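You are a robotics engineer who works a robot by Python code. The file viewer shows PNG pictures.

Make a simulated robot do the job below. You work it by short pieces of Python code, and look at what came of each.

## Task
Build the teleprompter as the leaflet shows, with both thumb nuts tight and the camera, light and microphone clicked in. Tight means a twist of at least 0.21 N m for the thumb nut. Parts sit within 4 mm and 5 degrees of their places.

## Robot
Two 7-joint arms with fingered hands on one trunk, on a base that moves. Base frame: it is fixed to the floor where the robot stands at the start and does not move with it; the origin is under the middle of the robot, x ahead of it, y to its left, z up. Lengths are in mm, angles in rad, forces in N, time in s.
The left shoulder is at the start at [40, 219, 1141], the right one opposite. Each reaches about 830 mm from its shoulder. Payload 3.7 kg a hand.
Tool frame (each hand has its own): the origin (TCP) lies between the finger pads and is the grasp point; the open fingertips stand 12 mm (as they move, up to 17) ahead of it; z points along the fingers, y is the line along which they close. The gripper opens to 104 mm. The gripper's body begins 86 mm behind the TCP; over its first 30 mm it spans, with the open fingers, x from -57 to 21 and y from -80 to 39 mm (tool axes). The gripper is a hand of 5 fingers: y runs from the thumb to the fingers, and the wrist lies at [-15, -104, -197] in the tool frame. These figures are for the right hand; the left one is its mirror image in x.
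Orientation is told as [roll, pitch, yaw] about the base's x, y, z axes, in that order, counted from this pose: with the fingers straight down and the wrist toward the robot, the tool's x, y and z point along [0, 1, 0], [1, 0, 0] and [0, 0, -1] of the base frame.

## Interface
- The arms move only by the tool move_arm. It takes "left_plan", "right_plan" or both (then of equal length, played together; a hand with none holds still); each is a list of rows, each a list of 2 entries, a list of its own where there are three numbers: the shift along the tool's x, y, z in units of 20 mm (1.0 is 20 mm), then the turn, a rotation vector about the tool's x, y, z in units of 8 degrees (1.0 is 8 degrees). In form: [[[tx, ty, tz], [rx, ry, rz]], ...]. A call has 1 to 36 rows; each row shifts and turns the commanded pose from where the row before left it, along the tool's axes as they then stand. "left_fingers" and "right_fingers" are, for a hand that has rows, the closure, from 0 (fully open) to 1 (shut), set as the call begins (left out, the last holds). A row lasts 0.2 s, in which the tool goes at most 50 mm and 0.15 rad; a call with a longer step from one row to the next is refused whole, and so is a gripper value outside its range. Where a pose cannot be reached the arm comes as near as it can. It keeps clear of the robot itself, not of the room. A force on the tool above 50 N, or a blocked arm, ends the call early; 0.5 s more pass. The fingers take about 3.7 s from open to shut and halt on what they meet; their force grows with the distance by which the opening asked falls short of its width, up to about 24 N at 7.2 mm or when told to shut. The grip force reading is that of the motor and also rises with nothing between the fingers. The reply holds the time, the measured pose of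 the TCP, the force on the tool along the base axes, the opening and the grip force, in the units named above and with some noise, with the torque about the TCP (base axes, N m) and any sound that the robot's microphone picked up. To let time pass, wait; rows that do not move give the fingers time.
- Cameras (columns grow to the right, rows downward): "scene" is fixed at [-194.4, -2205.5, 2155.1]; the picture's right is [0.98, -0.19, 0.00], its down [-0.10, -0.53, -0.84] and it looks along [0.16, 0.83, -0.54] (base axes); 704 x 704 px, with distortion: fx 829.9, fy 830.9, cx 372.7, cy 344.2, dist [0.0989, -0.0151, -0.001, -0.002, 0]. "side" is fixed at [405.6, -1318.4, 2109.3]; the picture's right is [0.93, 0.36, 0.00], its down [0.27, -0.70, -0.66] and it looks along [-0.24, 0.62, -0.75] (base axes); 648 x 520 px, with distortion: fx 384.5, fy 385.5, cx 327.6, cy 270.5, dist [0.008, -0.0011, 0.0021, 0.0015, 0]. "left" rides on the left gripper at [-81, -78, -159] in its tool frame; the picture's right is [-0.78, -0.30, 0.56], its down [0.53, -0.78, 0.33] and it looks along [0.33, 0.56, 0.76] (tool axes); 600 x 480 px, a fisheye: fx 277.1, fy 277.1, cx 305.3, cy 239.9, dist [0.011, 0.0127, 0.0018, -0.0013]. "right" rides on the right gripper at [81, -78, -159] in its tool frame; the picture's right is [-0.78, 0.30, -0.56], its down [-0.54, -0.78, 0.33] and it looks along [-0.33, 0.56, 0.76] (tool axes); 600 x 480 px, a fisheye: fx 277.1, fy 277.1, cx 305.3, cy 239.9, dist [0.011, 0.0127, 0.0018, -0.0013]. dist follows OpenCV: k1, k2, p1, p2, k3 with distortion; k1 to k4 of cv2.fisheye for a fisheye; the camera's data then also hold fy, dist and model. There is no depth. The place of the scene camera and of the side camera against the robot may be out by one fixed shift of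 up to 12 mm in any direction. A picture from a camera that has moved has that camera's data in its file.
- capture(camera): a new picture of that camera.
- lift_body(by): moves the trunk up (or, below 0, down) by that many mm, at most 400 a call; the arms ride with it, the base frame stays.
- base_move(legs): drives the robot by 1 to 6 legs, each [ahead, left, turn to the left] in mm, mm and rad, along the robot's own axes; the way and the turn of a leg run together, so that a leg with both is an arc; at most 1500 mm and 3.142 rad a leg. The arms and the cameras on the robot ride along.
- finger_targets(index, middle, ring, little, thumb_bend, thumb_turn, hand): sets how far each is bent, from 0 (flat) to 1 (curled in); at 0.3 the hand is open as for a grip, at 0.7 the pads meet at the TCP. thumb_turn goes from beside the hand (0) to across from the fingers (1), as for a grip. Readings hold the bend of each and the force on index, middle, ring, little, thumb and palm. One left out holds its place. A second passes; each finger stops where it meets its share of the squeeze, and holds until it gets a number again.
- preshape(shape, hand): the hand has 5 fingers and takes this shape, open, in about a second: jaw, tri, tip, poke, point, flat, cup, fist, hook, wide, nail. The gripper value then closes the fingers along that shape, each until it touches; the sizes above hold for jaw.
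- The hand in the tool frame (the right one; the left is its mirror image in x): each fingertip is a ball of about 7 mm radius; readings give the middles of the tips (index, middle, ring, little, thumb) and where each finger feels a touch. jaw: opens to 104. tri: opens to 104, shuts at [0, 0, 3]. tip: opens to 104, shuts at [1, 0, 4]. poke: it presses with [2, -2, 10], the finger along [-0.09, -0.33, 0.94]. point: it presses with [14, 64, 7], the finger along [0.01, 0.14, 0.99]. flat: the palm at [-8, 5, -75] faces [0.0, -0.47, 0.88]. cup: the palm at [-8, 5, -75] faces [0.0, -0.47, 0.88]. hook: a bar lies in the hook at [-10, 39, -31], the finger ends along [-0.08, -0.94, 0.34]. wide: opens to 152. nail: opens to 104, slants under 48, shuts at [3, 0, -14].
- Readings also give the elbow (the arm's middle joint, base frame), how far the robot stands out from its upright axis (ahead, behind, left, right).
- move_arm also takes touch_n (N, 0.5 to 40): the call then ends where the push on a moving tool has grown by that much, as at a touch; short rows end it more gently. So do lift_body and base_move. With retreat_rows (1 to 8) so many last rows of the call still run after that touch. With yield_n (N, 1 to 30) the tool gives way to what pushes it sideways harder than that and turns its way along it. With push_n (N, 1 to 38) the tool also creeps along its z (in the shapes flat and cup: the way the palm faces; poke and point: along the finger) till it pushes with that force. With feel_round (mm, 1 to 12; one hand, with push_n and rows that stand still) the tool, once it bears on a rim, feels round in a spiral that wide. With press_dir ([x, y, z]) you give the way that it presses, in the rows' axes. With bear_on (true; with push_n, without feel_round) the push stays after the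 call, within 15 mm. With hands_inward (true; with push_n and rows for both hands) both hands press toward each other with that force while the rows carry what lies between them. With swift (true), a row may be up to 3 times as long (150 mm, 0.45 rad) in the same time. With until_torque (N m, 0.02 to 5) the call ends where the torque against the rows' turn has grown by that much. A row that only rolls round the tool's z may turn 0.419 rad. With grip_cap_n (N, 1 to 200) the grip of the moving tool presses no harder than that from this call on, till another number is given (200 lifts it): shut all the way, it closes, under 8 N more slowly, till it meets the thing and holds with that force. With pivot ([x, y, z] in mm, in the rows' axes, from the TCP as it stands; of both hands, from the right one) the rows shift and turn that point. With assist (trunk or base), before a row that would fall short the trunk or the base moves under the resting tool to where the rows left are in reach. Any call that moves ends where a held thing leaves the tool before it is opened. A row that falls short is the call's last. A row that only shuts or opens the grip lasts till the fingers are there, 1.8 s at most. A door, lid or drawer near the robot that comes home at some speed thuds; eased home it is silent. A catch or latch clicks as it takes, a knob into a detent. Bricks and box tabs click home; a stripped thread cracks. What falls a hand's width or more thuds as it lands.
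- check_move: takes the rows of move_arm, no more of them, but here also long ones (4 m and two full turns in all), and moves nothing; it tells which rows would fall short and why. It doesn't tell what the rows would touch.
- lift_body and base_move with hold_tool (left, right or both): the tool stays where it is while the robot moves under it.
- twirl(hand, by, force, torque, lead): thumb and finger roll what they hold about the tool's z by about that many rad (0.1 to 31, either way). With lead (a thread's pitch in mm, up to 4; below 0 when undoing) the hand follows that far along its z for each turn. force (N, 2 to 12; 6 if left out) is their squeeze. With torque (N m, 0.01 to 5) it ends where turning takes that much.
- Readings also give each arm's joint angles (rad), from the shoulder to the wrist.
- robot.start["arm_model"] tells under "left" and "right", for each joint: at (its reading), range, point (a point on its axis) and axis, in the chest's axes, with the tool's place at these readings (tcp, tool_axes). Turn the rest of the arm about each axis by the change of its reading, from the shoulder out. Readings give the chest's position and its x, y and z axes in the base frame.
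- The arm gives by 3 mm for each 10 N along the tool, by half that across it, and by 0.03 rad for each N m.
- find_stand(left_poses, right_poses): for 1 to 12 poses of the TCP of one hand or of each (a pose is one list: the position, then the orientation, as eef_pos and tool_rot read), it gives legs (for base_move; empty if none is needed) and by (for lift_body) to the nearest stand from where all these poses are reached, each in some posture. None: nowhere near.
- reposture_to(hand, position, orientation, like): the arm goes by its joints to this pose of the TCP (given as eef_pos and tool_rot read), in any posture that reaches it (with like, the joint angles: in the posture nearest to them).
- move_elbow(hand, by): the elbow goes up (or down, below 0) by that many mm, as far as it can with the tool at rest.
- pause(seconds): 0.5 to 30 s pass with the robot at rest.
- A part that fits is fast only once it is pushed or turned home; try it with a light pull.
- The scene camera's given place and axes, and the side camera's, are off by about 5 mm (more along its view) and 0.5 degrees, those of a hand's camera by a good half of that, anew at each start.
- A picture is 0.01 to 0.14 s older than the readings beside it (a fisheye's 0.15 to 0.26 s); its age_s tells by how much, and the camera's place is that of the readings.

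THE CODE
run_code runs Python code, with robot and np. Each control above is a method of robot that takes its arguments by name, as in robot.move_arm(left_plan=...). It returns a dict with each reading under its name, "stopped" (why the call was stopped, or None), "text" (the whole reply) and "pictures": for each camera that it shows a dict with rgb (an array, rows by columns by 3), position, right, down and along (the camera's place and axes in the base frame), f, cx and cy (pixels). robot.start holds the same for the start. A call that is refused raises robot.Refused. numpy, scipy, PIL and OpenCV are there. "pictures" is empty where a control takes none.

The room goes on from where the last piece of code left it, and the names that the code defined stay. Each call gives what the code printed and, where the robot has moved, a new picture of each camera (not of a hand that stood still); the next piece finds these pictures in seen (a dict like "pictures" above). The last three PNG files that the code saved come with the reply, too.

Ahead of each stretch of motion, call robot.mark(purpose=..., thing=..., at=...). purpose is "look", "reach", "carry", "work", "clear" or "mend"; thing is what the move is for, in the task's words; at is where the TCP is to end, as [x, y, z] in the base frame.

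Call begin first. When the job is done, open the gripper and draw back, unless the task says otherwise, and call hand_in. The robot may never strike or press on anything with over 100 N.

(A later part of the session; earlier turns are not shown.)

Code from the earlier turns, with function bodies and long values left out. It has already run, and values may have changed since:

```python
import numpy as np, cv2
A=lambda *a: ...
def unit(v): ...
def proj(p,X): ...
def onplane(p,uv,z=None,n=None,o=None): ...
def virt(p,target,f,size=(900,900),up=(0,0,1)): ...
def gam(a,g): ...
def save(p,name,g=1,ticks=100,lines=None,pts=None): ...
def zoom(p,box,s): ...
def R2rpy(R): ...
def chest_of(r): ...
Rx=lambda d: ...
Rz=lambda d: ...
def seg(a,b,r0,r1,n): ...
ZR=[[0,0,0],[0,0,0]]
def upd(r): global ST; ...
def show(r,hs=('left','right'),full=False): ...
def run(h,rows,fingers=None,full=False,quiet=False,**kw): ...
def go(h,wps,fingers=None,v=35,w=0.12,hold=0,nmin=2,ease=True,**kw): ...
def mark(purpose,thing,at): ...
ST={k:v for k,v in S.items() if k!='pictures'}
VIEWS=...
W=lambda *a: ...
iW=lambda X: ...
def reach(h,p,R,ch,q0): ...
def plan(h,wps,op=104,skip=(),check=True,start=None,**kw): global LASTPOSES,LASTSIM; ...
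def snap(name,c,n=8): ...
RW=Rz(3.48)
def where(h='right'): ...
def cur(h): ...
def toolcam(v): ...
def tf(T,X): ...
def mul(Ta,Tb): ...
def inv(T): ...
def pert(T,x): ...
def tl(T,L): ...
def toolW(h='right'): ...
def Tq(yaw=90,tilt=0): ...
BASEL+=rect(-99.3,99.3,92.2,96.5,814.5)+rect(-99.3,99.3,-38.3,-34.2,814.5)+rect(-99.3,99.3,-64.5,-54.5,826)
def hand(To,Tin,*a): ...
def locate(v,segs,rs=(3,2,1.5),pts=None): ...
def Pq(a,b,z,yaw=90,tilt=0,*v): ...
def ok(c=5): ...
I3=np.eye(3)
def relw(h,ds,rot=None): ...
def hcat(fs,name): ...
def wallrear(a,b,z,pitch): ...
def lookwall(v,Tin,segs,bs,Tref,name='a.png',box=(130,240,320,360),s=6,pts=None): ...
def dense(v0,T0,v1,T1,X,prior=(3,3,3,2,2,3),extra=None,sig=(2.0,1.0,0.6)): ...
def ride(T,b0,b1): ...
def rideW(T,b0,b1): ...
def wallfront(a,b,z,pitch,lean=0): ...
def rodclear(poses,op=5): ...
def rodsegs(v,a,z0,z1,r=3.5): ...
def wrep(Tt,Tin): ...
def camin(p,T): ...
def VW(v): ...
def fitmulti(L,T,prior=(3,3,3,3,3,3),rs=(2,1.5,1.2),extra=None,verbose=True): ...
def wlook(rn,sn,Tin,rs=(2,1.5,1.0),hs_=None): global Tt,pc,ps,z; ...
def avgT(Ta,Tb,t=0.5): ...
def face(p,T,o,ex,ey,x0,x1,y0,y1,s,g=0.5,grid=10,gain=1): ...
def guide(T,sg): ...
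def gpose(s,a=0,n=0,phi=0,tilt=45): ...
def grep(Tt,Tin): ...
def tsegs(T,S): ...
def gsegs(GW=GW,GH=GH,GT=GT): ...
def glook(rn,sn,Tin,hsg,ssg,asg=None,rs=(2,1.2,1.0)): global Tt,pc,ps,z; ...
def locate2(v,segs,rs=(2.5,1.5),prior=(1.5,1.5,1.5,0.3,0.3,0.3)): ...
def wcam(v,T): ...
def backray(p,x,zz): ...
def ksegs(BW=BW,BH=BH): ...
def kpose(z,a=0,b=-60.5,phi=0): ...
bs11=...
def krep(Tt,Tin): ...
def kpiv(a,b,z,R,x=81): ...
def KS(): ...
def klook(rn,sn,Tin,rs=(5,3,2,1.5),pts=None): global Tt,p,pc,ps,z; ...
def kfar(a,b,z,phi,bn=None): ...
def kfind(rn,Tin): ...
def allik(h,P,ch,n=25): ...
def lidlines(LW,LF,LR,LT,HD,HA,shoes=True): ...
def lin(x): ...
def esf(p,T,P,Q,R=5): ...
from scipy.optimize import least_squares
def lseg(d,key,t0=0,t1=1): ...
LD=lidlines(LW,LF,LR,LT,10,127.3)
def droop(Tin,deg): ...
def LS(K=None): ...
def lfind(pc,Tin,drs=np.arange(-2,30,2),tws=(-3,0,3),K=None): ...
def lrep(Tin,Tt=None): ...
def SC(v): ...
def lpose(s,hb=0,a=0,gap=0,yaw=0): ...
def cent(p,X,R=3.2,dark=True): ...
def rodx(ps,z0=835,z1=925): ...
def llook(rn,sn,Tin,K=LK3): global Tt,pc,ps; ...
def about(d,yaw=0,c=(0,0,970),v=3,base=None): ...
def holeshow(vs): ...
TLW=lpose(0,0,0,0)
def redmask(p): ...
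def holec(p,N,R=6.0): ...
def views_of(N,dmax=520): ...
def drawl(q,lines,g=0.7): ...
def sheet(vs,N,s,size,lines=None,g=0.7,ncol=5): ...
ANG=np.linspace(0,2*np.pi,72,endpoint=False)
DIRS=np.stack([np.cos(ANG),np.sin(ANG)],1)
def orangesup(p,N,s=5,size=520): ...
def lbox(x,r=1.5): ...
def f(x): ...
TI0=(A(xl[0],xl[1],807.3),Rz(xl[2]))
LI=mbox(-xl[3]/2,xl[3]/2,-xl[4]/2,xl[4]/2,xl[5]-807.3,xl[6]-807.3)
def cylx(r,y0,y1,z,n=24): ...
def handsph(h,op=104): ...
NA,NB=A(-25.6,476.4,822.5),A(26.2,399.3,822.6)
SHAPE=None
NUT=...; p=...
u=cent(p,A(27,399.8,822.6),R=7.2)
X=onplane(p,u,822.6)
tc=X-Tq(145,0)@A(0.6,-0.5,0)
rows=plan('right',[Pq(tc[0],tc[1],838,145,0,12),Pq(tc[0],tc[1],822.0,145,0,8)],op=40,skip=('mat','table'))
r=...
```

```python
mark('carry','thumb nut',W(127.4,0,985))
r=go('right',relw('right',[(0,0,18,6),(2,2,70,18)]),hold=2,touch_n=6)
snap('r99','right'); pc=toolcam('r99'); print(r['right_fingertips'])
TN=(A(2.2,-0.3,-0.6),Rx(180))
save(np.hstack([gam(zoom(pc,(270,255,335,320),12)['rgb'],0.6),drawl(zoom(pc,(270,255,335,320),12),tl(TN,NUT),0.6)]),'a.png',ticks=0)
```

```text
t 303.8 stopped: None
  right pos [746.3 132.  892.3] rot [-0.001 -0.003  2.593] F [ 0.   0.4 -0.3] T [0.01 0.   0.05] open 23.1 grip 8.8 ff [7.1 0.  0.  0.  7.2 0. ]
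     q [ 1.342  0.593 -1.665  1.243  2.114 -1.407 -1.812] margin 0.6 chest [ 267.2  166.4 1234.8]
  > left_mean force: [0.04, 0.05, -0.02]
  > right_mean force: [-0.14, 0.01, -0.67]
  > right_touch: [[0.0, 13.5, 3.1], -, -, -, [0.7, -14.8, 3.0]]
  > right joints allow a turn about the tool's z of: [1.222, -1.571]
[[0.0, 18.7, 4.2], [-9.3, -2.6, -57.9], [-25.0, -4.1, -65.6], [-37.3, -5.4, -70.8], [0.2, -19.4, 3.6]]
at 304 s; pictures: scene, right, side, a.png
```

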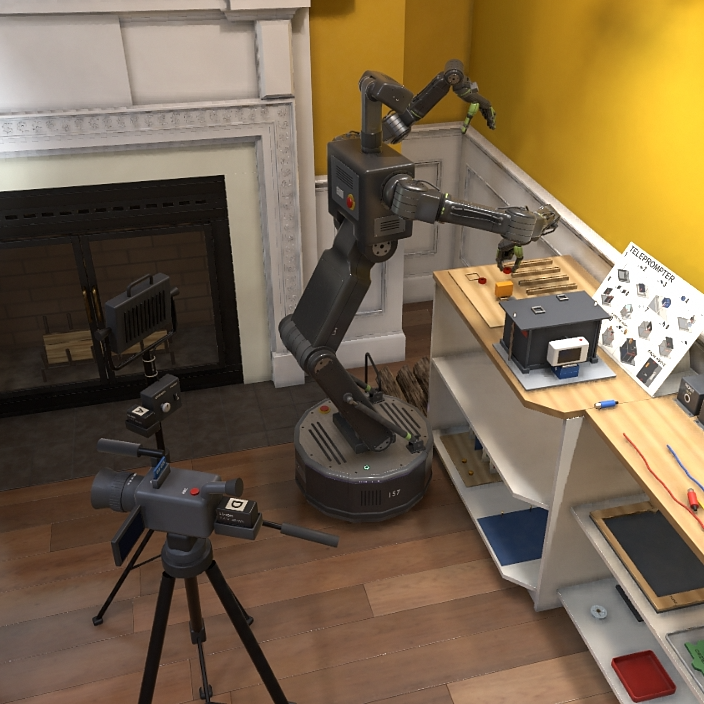

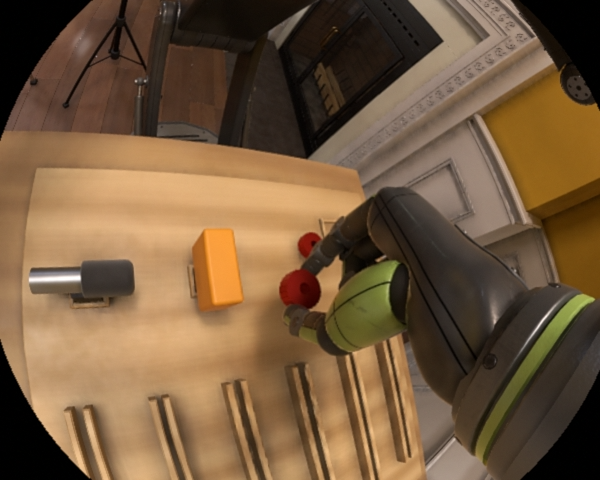

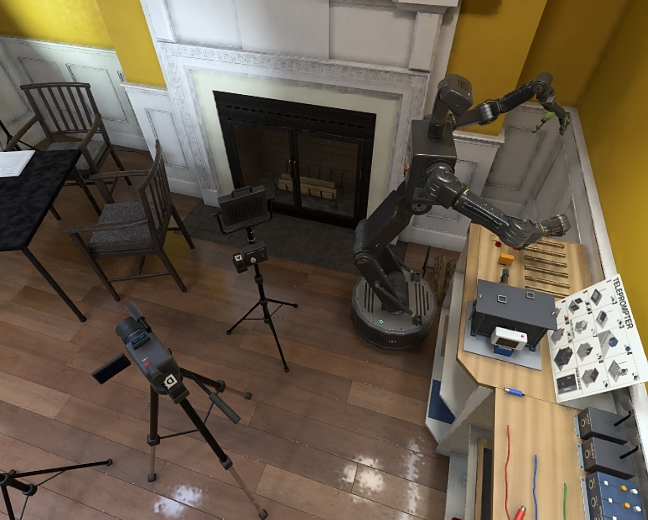

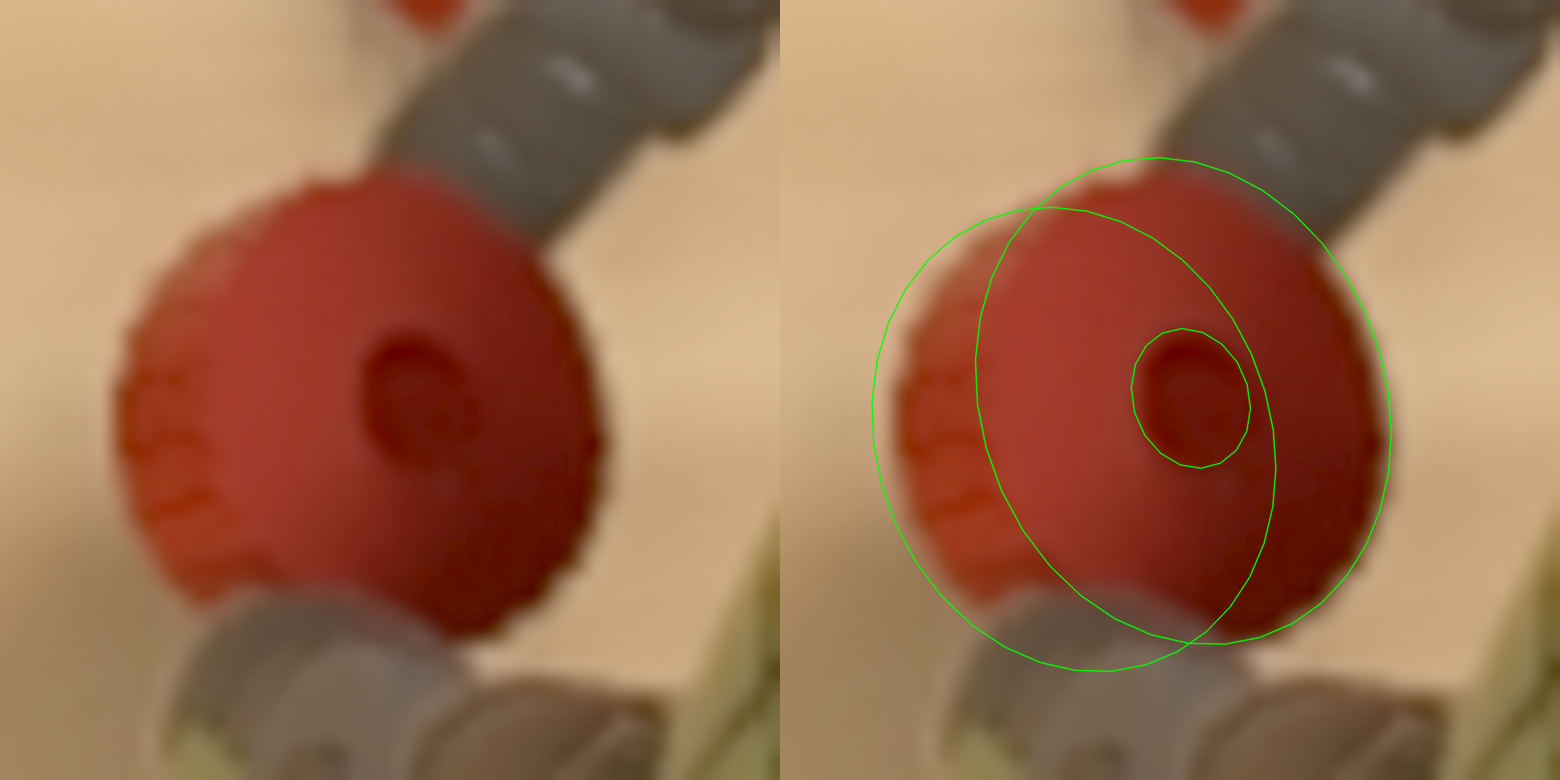

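```python
def ring(r,z,n=36): th=np.linspace(0,2*np.pi,n+1); return np.c_[r*np.cos(th),r*np.sin(th),0*th+z]
NUT=[ring(13.65,0),ring(4.05,0),ring(13.65,-11)]
TN=(A(1.7,-0.8,-0.6),Rx(180))
STUD=lambda a:[ring(3.2,975)+A(a,0,0),ring(4,960.2)+A(a,0,0),ring(4,972.7)+A(a,0,0)]
rows=plan('right',[Pq(50,300,985,130,0,35),Pq(115,90,1025,98,0,35),hand((A(127.4,0,1016),Rz(180)),TN,18)],op=25)
print(iW(LASTPOSES[-1][0]),np.degrees(R2rpy(RW.T@LASTPOSES[-1][1])))
if ok(15) and abs(np.degrees(R2rpy(RW.T@LASTPOSES[-1][1]))[2]-90)<1:
    r=run('right',rows+[ZR,ZR],None)
    snap('r100','right'); snap('s48','scene'); p=VW('r100'); Tt=toolW('right')
    save(np.hstack([gam(zoom(p,(245,255,335,345),9)['rgb'],0.6),drawl(zoom(p,(245,255,335,345),9),tl(mul(Tt,TN),NUT)+STUD(127.4)+tl(TLW,LD),0.6)]),'a.png',ticks=0)
    save(drawl(zoom(p,(0,100,450,480),3),tl(TLW,LD)+STUD(127.4)+STUD(-127.4),0.6),'b.png',ticks=0)
    q=virt(VW('s48'),A(127.4,0,995),20000,(700,800)); save(np.hstack([gam(q['rgb'],0.8),drawl(q,tl(mul(Tt,TN),NUT)+STUD(127.4),0.8)]),'c.png',ticks=0)
```

```text
right rows 18 clear (30.1, 'light', 43, 0) ikerr 32.1 margin 0.03 q [ 1.51  0.84 -0.9   0.06  1.49 -1.91 -2.07]
check: right hand would fall short: row 16, 17 (row 16: joint 4 at its end (1 is at the shoulder); short by 12.0 mm and 0.017 rad; no clear posture reaches the last pose from here; it does with the base 100.0 mm ahead and 0.0 to the left; it does with the tool turned by [0.035, -0.524, 0.0] rad about the base axes; with assist the robot looks for a place from which the rows are in reach)
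[ 129.1    0.8 1015.4] [ 0.  0. 90.]
at 304 s; pictures: scene, side
```

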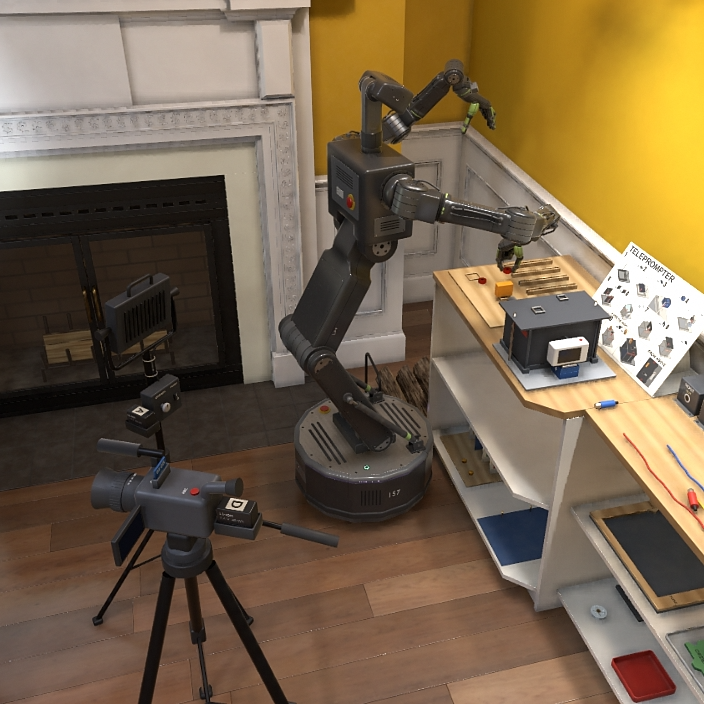

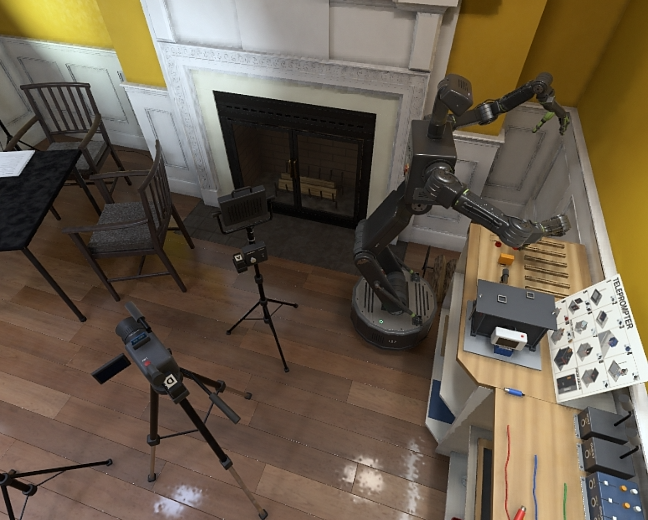

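```python
def nutat(a,ztop,yaw,*v,b=0): return hand((A(a,b,ztop),Rz(90+yaw)),TN,*v)
ch=chest_of(ST); qn=A(ST['right_joint angles'])
for a in(-127.4,127.4): print(a,[(y,round(float(reach('right',*nutat(a,985,y)[:2],ch,qn)[0]),2)) for y in range(150,-91,-20)])
mark('carry','thumb nut',W(-127.4,0,985))
rows=plan('right',[Pq(0,300,985,135,0,35),Pq(-105,90,1025,112,0,35),nutat(-127.4,1016,105,18)],op=25)
def nlook(rn,sn,a,zc=995):
    global p,Tt
    snap(rn,'right'); snap(sn,'scene'); p=VW(rn); Tt=toolW('right')
    save(np.hstack([gam(zoom(p,(245,255,335,345),9)['rgb'],0.6),drawl(zoom(p,(245,255,335,345),9),tl(mul(Tt,TN),NUT)+STUD(a)+tl(TLW,LD),0.6)]),'a.png',ticks=0)
    q=virt(VW(sn),A(a,0,zc),20000,(700,700)); save(np.hstack([gam(q['rgb'],0.8),drawl(q,tl(mul(Tt,TN),NUT)+STUD(a),0.8)]),'c.png',ticks=0)
if ok(15):
    r=run('right',rows+[ZR,ZR],None); nlook('r100','s48',-127.4)
```

```text
-127.4 [(150, 0.12), (130, 0.25), (110, 0.4), (90, 0.57), (70, 0.54), (50, 0.43), (30, 0.34), (10, 0.29), (-10, 0.25), (-30, 0.15), (-50, -1.0), (-70, -1.0), (-90, -1.0)]
127.4 [(150, -1.0), (130, -1.0), (110, -1.0), (90, -1.0), (70, 0.45), (50, 0.75), (30, 0.86), (10, 1.08), (-10, 1.0), (-30, 0.93), (-50, 0.38), (-70, -1.0), (-90, -1.0)]
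right rows 18 clear (28.7, 'light', 43, 0) ikerr 0.0 margin 0.38 q [ 1.22  1.85 -1.41  1.59  2.27 -1.62 -1.94]
check: every row is in reach
t 308.4 stopped: None
  right pos [ 616.4 -280.2 1012.8] rot [0.008 0.002 1.895] F [ 0.1  0.1 -0.6] T [ 0.01 -0.02  0.  ] open 21.9 grip 7.7 ff [7.3 0.  0.  0.  7.3 0. ]
     q [ 1.534  1.845 -1.618  1.597  2.189 -1.696 -1.873] margin 0.31 chest [ 266.1  163.3 1234.6]
  > left_mean force: [0.09, 0.07, 0.04]
  > right_mean force: [0.09, -0.04, 0.14]
  > right_touch: [[-0.6, 12.8, 4.3], -, -, -, [1.0, -14.0, 3.7]]
  > right joints allow a turn about the tool's z of: [1.745, -0.873]
at 308 s; pictures: scene, right, side, a.png, c.png
```

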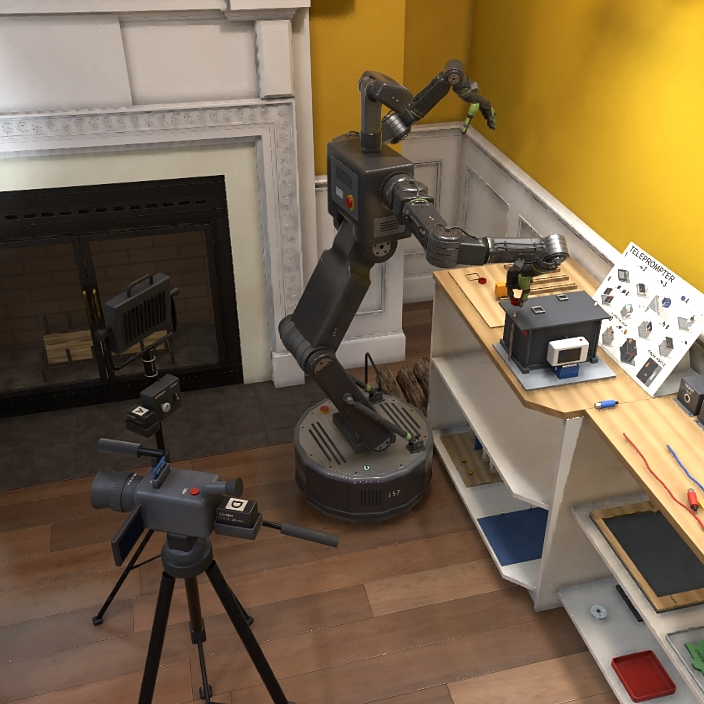

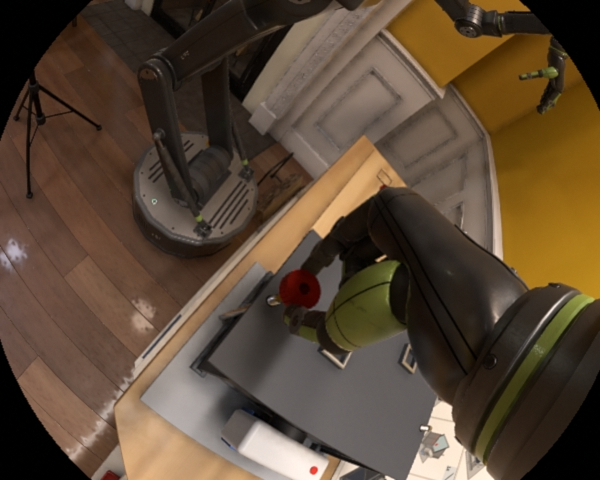

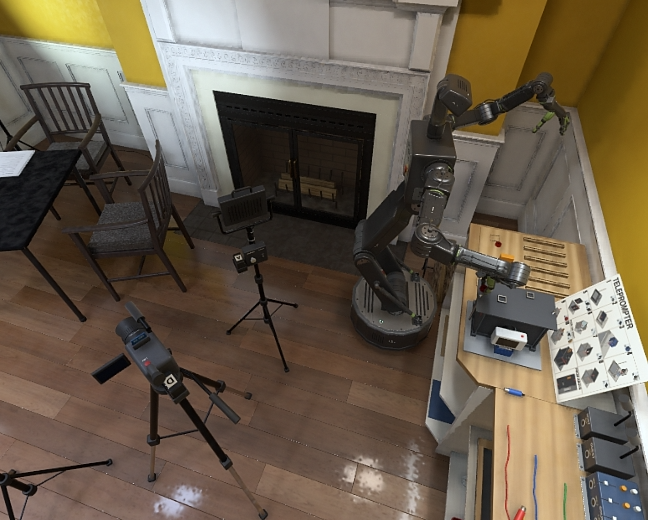

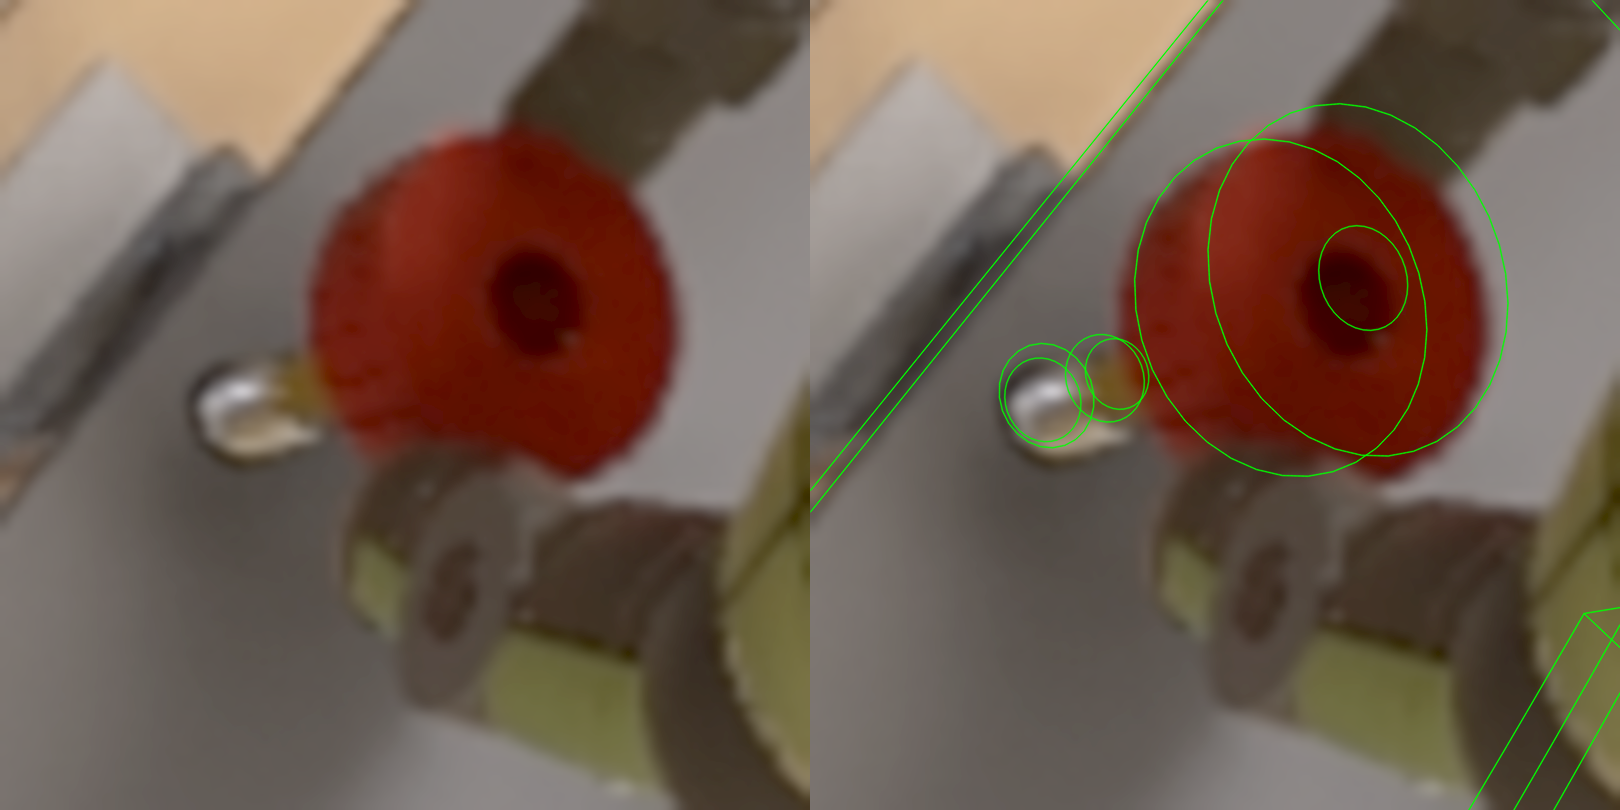

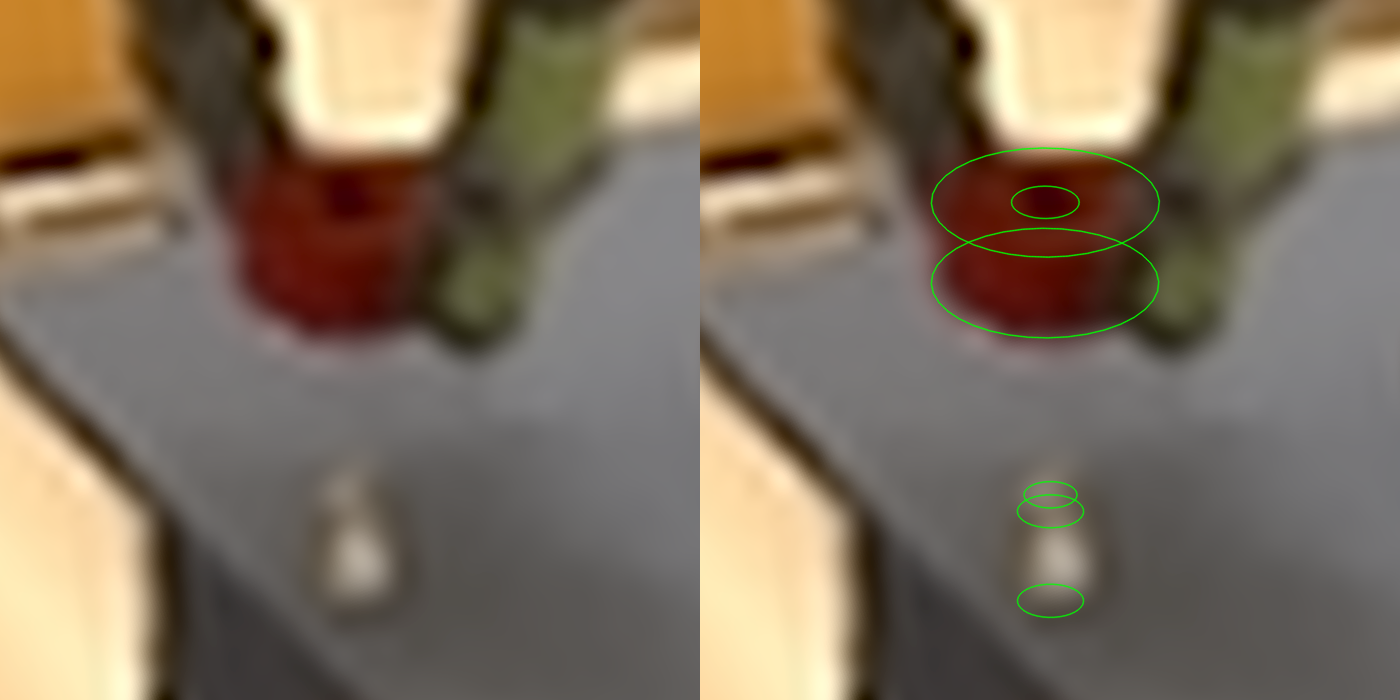

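```python
def arcsegs(c,r,t0,t1,n):
    th=np.radians(np.linspace(t0,t1,n+1)); P=A(c)+np.c_[r*np.cos(th),r*np.sin(th),0*th]/np.cos(np.radians(t1-t0)/n/2)**0.67; return [(P[i],P[i+1]) for i in range(n)]
def redsup(pc,N,s=10,size=520):
    d=np.linalg.norm(pc['position']-N); q=virt(pc,N,d*s,(size,size)); I=q['rgb'].astype(np.float32)
    m=((I[...,0]-I[...,1])/(I[...,0]+I[...,1]+10)>0.36).astype(np.uint8); n,lab=cv2.connectedComponents(m); l=np.bincount(lab[size//2-80:size//2+80,size//2-80:size//2+80].ravel())[1:].argmax()+1
    cs,_=cv2.findContours((lab==l).astype(np.uint8),cv2.RETR_EXTERNAL,cv2.CHAIN_APPROX_NONE); return q,cs[0][:,0,:].astype(float)
def nutfit(rn,T0,zfix=0.05):
    pc=toolcam(rn); q,C=redsup(pc,T0[0]+A(0,0,4)); S=(C@DIRS.T).max(0)+0.5
    tips=VIEWS[rn]['tips']; c0=proj(q,T0[0]); bad=np.zeros(72,bool)
    for t,wd in ((tips[0],28),(tips[4]+A(0,0,-8),48)): dd=unit(proj(q,t)-c0); bad|=DIRS@dd>np.cos(np.radians(wd))
    def f(x):
        T=pert(T0,np.r_[x[:5],0]); X=tf(T,np.vstack([ring(13.65+x[5],0,72),ring(13.65+x[5],-11,72)])); return np.r_[(((proj(q,X)@DIRS.T).max(0)-S)/10)[~bad]/0.2,x[2]/zfix,x[3]/2,x[4]/4,x[5]/0.5]
    rr=least_squares(f,np.zeros(6),loss='soft_l1'); T=pert(T0,np.r_[rr.x[:5],0]); print('nut top',T[0].round(2),'tilt',rr.x[3:5].round(1),'dr',rr.x[5].round(2),'rms',(0.2*np.sqrt((rr.fun[:-4]**2).mean())).round(2),'bottom',tf(T,(0,0,-15)).round(2)); return T
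T_=nutfit('r99',TN); TN1=nutfit('r100',TN)
lidN=[((-138,-68,954.2),(-138,-25,954.2)),((-138,15,954.2),(-138,80,954.2)),((-134,-72.1,960.2),(130,-72.1,960.2)),((138,-68,960.2),(138,20,960.2))]
pc=toolcam('r100')
for sg in (lidN,bs11[:2],lidN+bs11[:2]):
    Tt=locate('r100',sg); print((Tt[0]-toolW('right')[0]).round(2),'stud top in tool',tf(inv(Tt),(-127.4,0,975)).round(2))
for z in (42,40,38): print(z,'top',onplane(pc,A(245+307/9-.45,255+388/9-.45),z).round(2),'base',onplane(pc,A(245+238/9-.45,255+412/9-.45),z+14.8).round(2))
p=wcam('r100',Tt)
save(np.hstack([gam(zoom(p,(255,265,325,325),12)['rgb'],0.6),drawl(zoom(p,(255,265,325,325),12),tl(mul(Tt,TN1),NUT)+STUD(-127.4)+tl(TLW,LD),0.6)]),'a.png',ticks=0)
save(drawl(zoom(p,(120,200,460,480),4),tl(TLW,LD)+STUD(127.4)+STUD(-127.4)+BASEL[:1],0.6),'b.png',ticks=0)
```

```text
nut top [ 1.99 -0.49 -0.6 ] tilt [0.6 1.5] dr -0.02 rms 0.23 bottom [ 1.59 -0.63 14.39]
nut top [ 2.55 -0.58 -0.6 ] tilt [1.  4.4] dr -0.07 rms 0.21 bottom [ 1.4  -0.84 14.35]
edgefit dx [-0.07  0.12 -2.67  0.57 -0.02 -0.15] sd [0.25 0.43 1.36 0.41 0.22 0.09] n 50 rms 0.5 per seg [-0.4, 0.5, -0.0, -0.0]
[-0.06 -0.12 -2.67] stud top in tool [ 0.58 -1.05 37.31]
edgefit dx [-0.36 -0.19 -0.06  0.03 -0.05  0.03] sd [0.81 0.87 1.48 0.21 0.22 0.13] n 31 rms 0.07 per seg [-0.0, -0.0]
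[-0.4   0.09 -0.06] stud top in tool [ 0.27 -0.98 39.93]
edgefit dx [ 0.13 -0.4  -3.77 -0.12 -0.04 -0.11] sd [0.21 0.2  0.46 0.07 0.08 0.07] n 81 rms 0.44 per seg [-0.6, 0.7, -0.1, -0.1, 0.0, 0.1]
[-0.    0.39 -3.77] stud top in tool [ 0.77 -1.08 36.23]
42 top [-0.97  1.46 42.  ] base [-1.41  1.74 56.8 ]
40 top [-0.13  0.64 40.  ] base [-0.62  0.98 54.8 ]
38 top [ 0.71 -0.17 38.  ] base [ 0.17  0.22 52.8 ]
at 308 s; pictures: a.png, b.png
```

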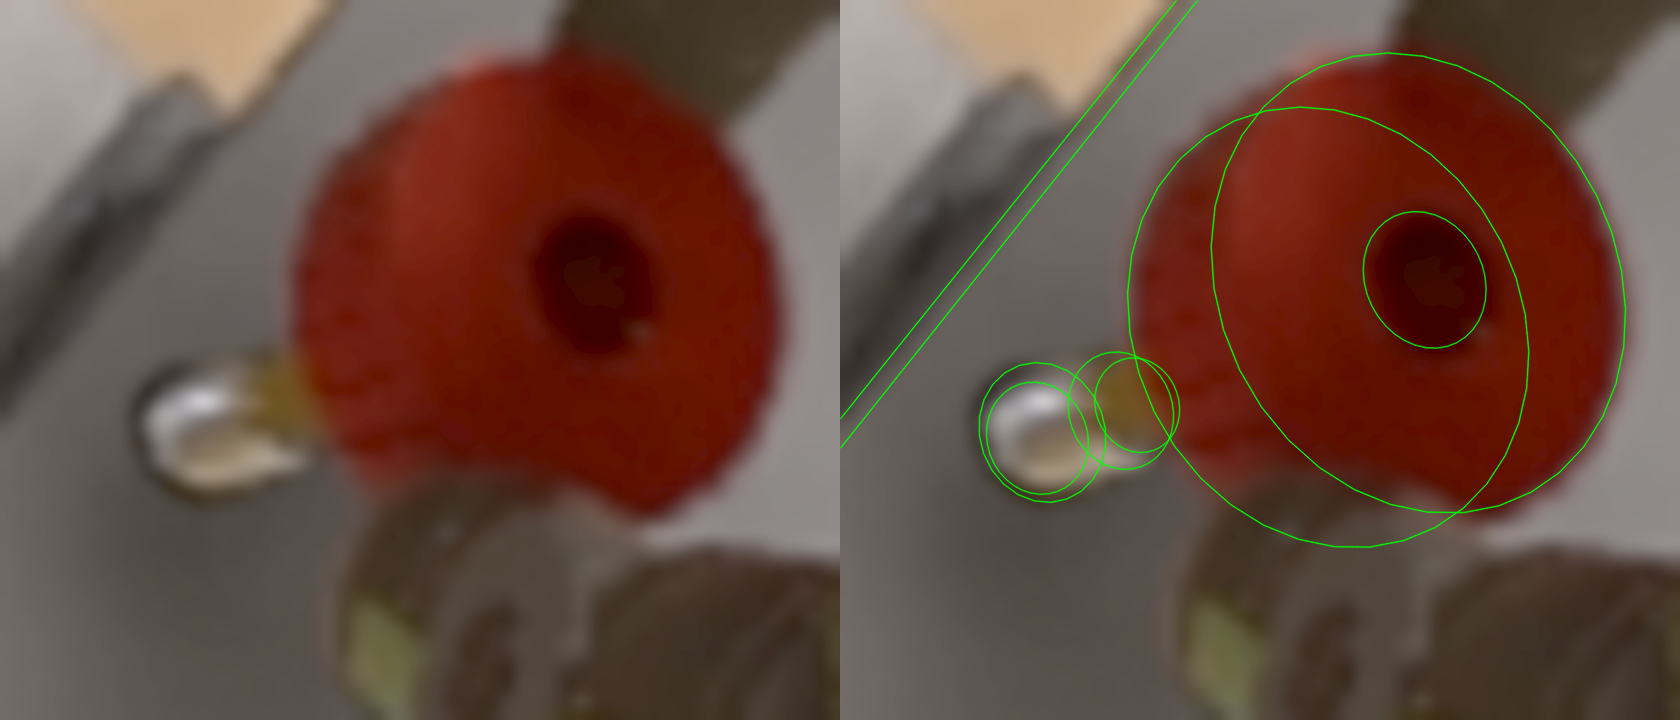

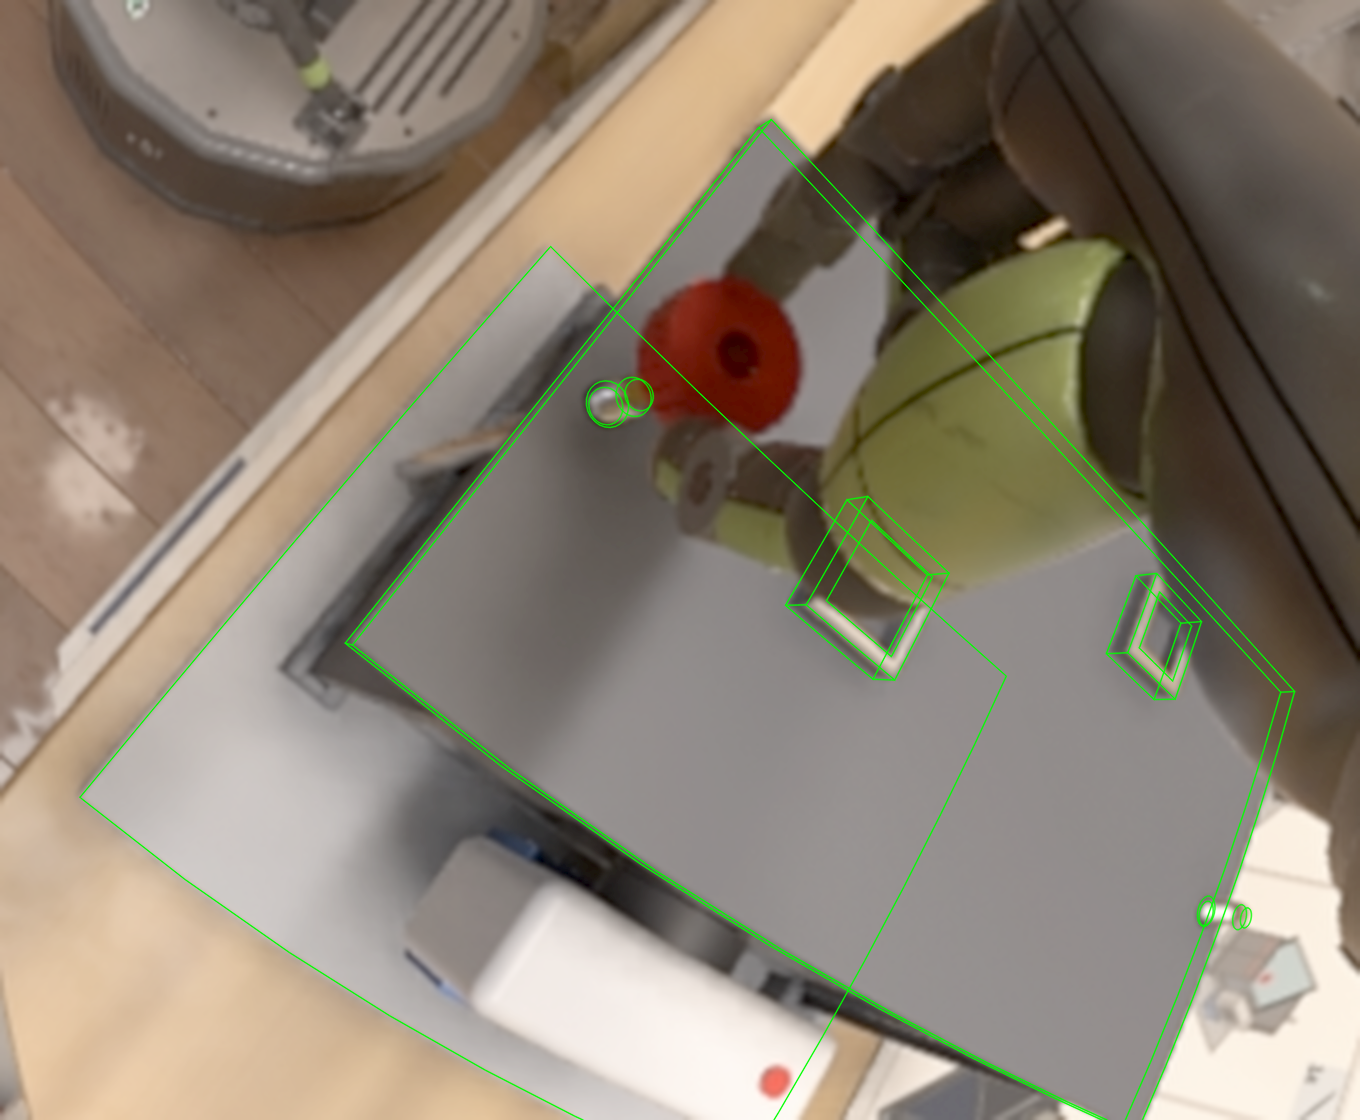

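```python
p0,R0_=cur('right'); d=R0_@A(-0.9,0,0); zs=iW(p0)[2]
r=go('right',[(p0+d+A(0,0,-17),R0_,7)],quiet=True)
r=go('right',[(p0+d+A(0,0,-36),R0_,1.2)],ease=False,touch_n=2.5)
print('went down',zs-where()[0][2], 'read',ST['right_eef_pos'][2])
def nlook(rn,sn,a,zc=980):
    global pc,Tt,TN1
    snap(rn,'right'); snap(sn,'scene'); pc=toolcam(rn); Tt=toolW('right'); TN1=nutfit(rn,TN)
    q=virt(VW(sn),A(a,0,zc),20000,(720,720))
    save(np.vstack([np.hstack([gam(zoom(pc,(260,250,340,330),9)['rgb'],0.6),drawl(zoom(pc,(260,250,340,330),9),tl(TN1,NUT),0.6)]),np.hstack([gam(q['rgb'],0.8),drawl(q,tl(mul(Tt,TN1),NUT)+STUD(a),0.8)])]),'a.png',ticks=0)
nlook('r101','s49',-127.4)
```

```text
t 313.7 stopped: stopped in row 17 (right hand): the force on the tool changed by as much as was asked; the commanded pose now lies on the row's line, as far along as the tool got
  right pos [ 616.6 -280.3  981.5] rot [0.008 0.002 1.895] F [ 2.1 -1.  -2.5] T [ 0.03 -0.01 -0.05] open 22.4 grip 7.9 ff [6.3 0.  0.  0.  7.4 0. ]
     q [ 1.497  1.831 -1.695  1.585  2.192 -1.604 -1.939] margin 0.4 chest [ 264.7  163.5 1234.3]
  > right_touch: [[0.0, 13.0, 3.1], -, -, -, [1.9, -13.7, 2.9]]
  > right joints allow a turn about the tool's z of: [1.571, -1.571]
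  > stopped in row 17 (right hand): the force on the tool changed by as much as was asked; the commanded pose now lies on the row's line, as far along as the tool got
went down 32.58656505870056 read 981.5
nut top [ 2.49 -0.72 -0.6 ] tilt [3.6 2.4] dr 0.47 rms 0.21 bottom [ 1.87 -1.66 14.36]
at 314 s; pictures: scene, right, side, a.png
```

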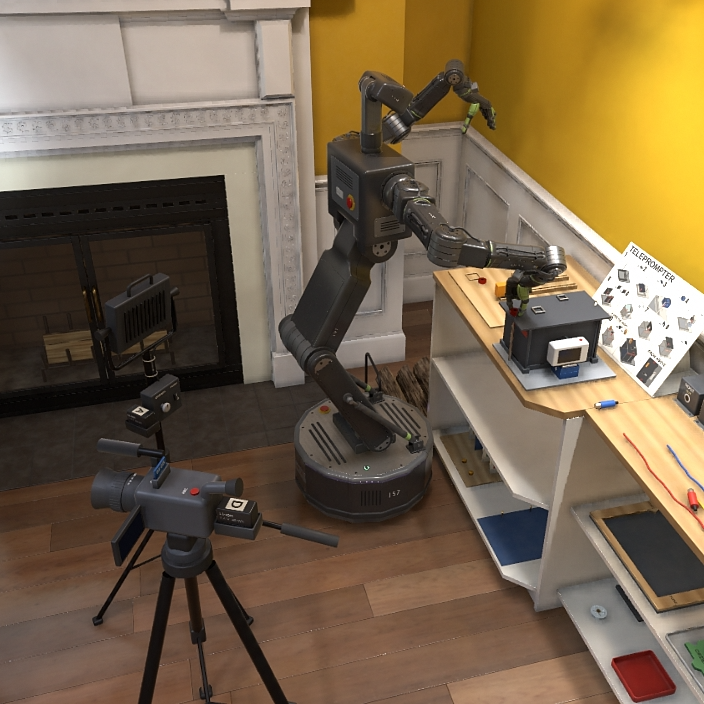

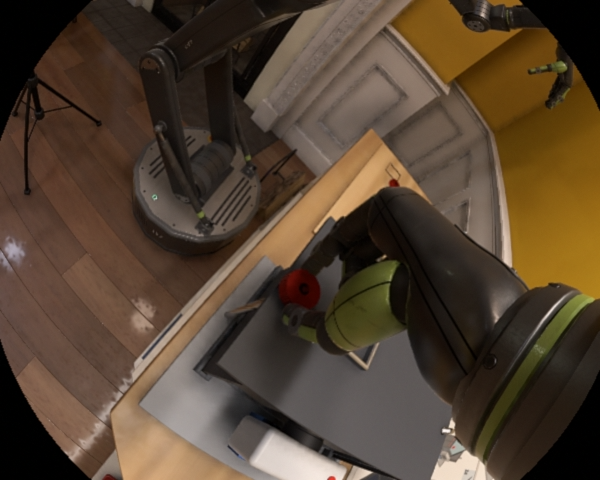

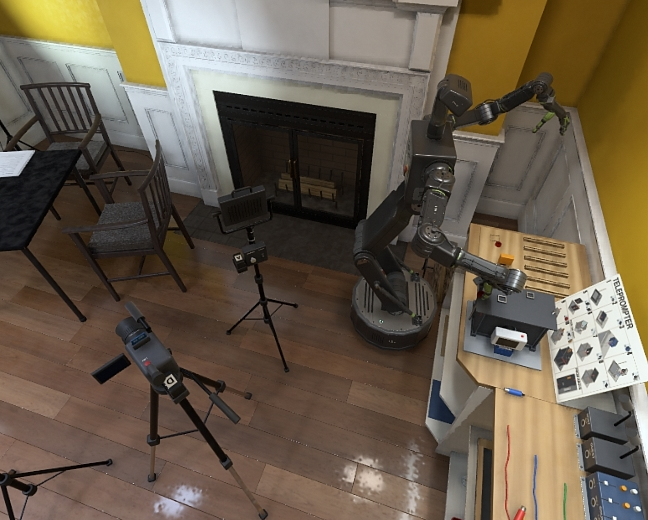

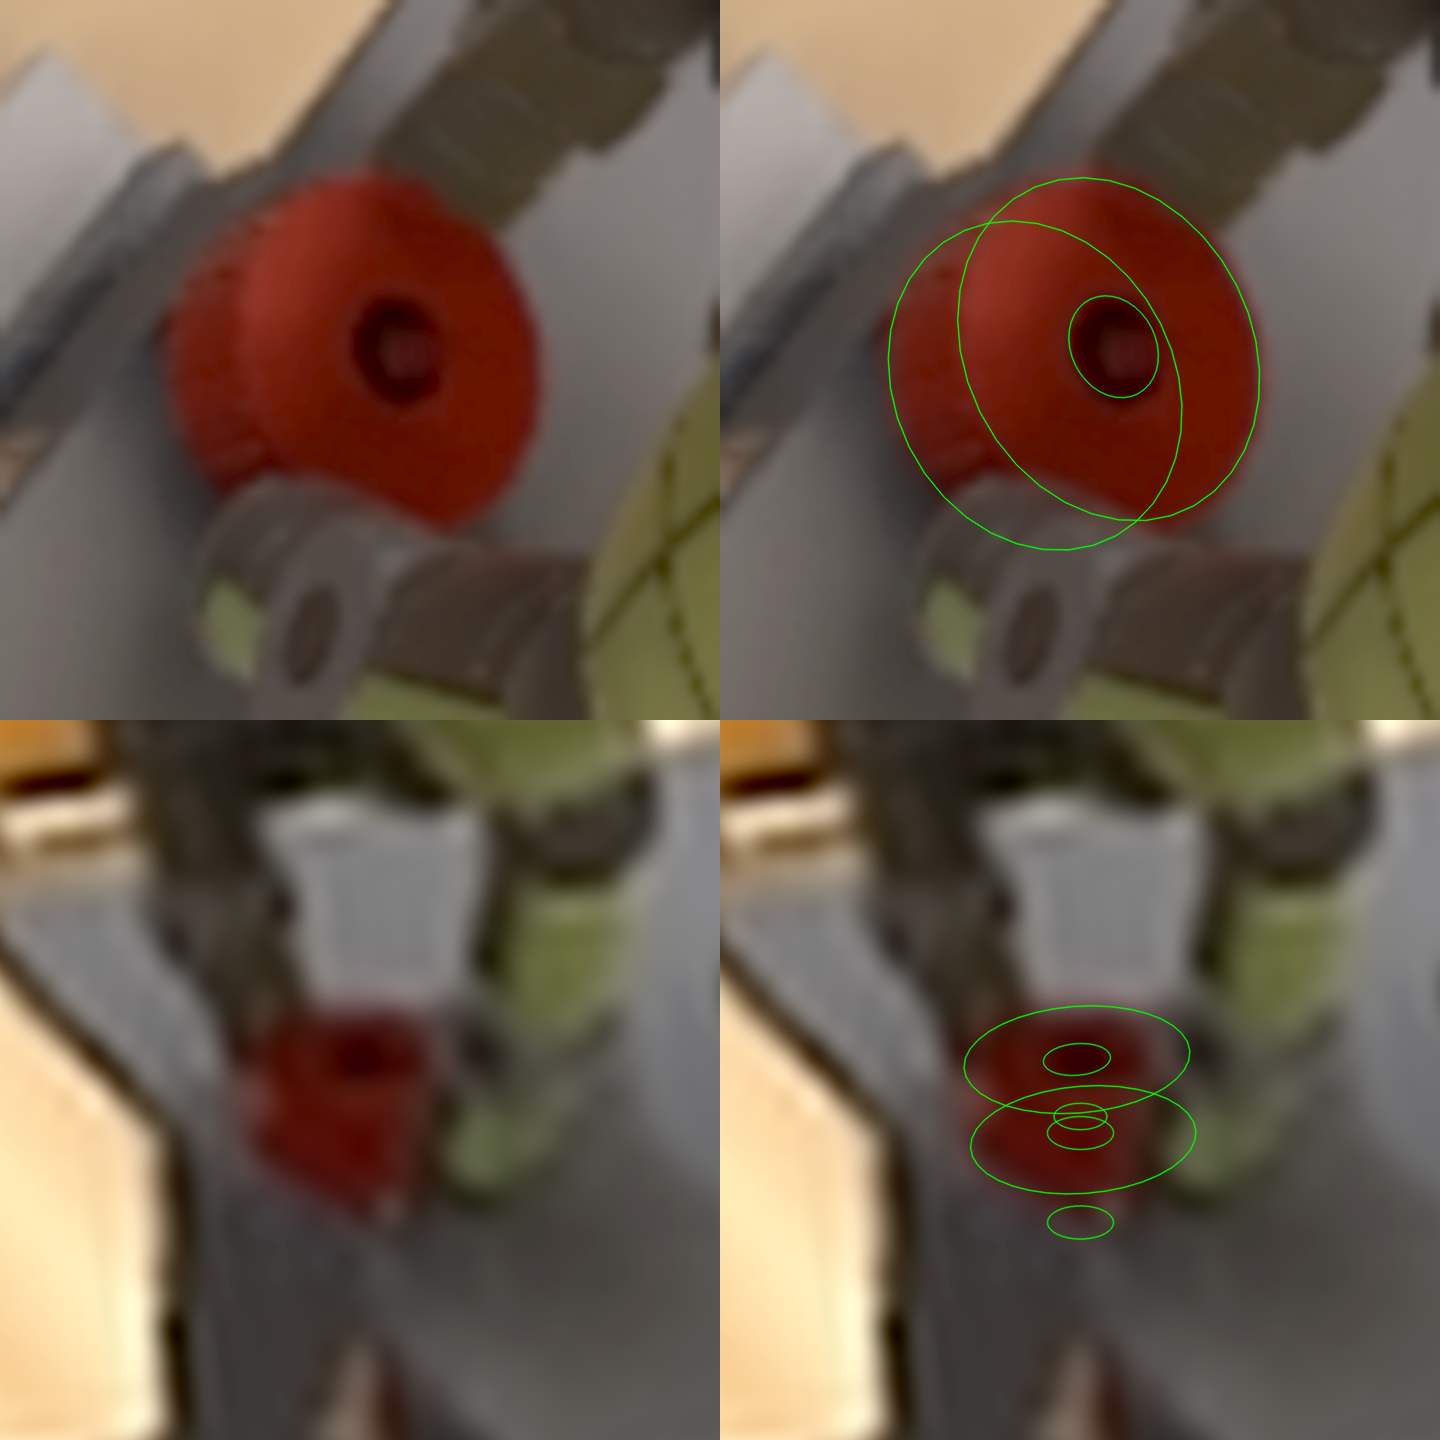

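```python
mark('work','thumb nut',W(-127.4,0,975))
r=upd(robot.twirl(hand='right',by=6.28,force=6,torque=0.12,lead=1.5)); print('\n'.join(l for l in r['text'].split('\n') if not l.startswith('left')))
nlook('r102','s50',-127.4)
```

```text
t: 334.2
right_eef_pos: [616.3, -280.0, 981.3]
right_tool_rot: [0.008, 0.002, 1.895]
right_contact_force: [-0.2, 0.3, 0.9]
right_ft_torque: [0.01, -0.03, 0.01]
right_opening: 29.1
right_grip_force: 0.1
right_shape: tip
right_bend: [0.59, 0.95, 0.98, 0.99, 0.61, 1.0]
right_finger forces: [0.0, 0.0, 0.1, 0.0, 0.2, 0.0]
right_fingertips: [[6.8, 21.8, 4.8], [-8.3, -2.6, -50.4], [-25.0, -6.6, -59.1], [-36.6, -6.5, -65.8], [-4.6, -22.8, 3.4]]
right_joint angles: [1.496, 1.829, -1.695, 1.585, 2.192, -1.602, -1.939]
right_elbow: [373.7, -354.9, 1238.4]
trunk travel left (down, up): [-472.0, -1.0]
robot x, y, heading: [265.3, 164.8, 0.249]
stands out: [624.0, 287.0, 468.0, 680.0]
chest position: [265.4, 163.6, 1234.5]
chest axes: [[0.968, 0.251, -0.0016], [-0.251, 0.968, 0.0013], [0.0019, -0.0009, 1.0]]
fingers rolled: 6.353
strokes: 10
nut top [ 2.34 -2.01 -0.6 ] tilt [ 1.1 -2.3] dr 0.34 rms 0.3 bottom [ 2.93 -2.28 14.39]
at 334 s; pictures: scene, right, side, a.png
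```

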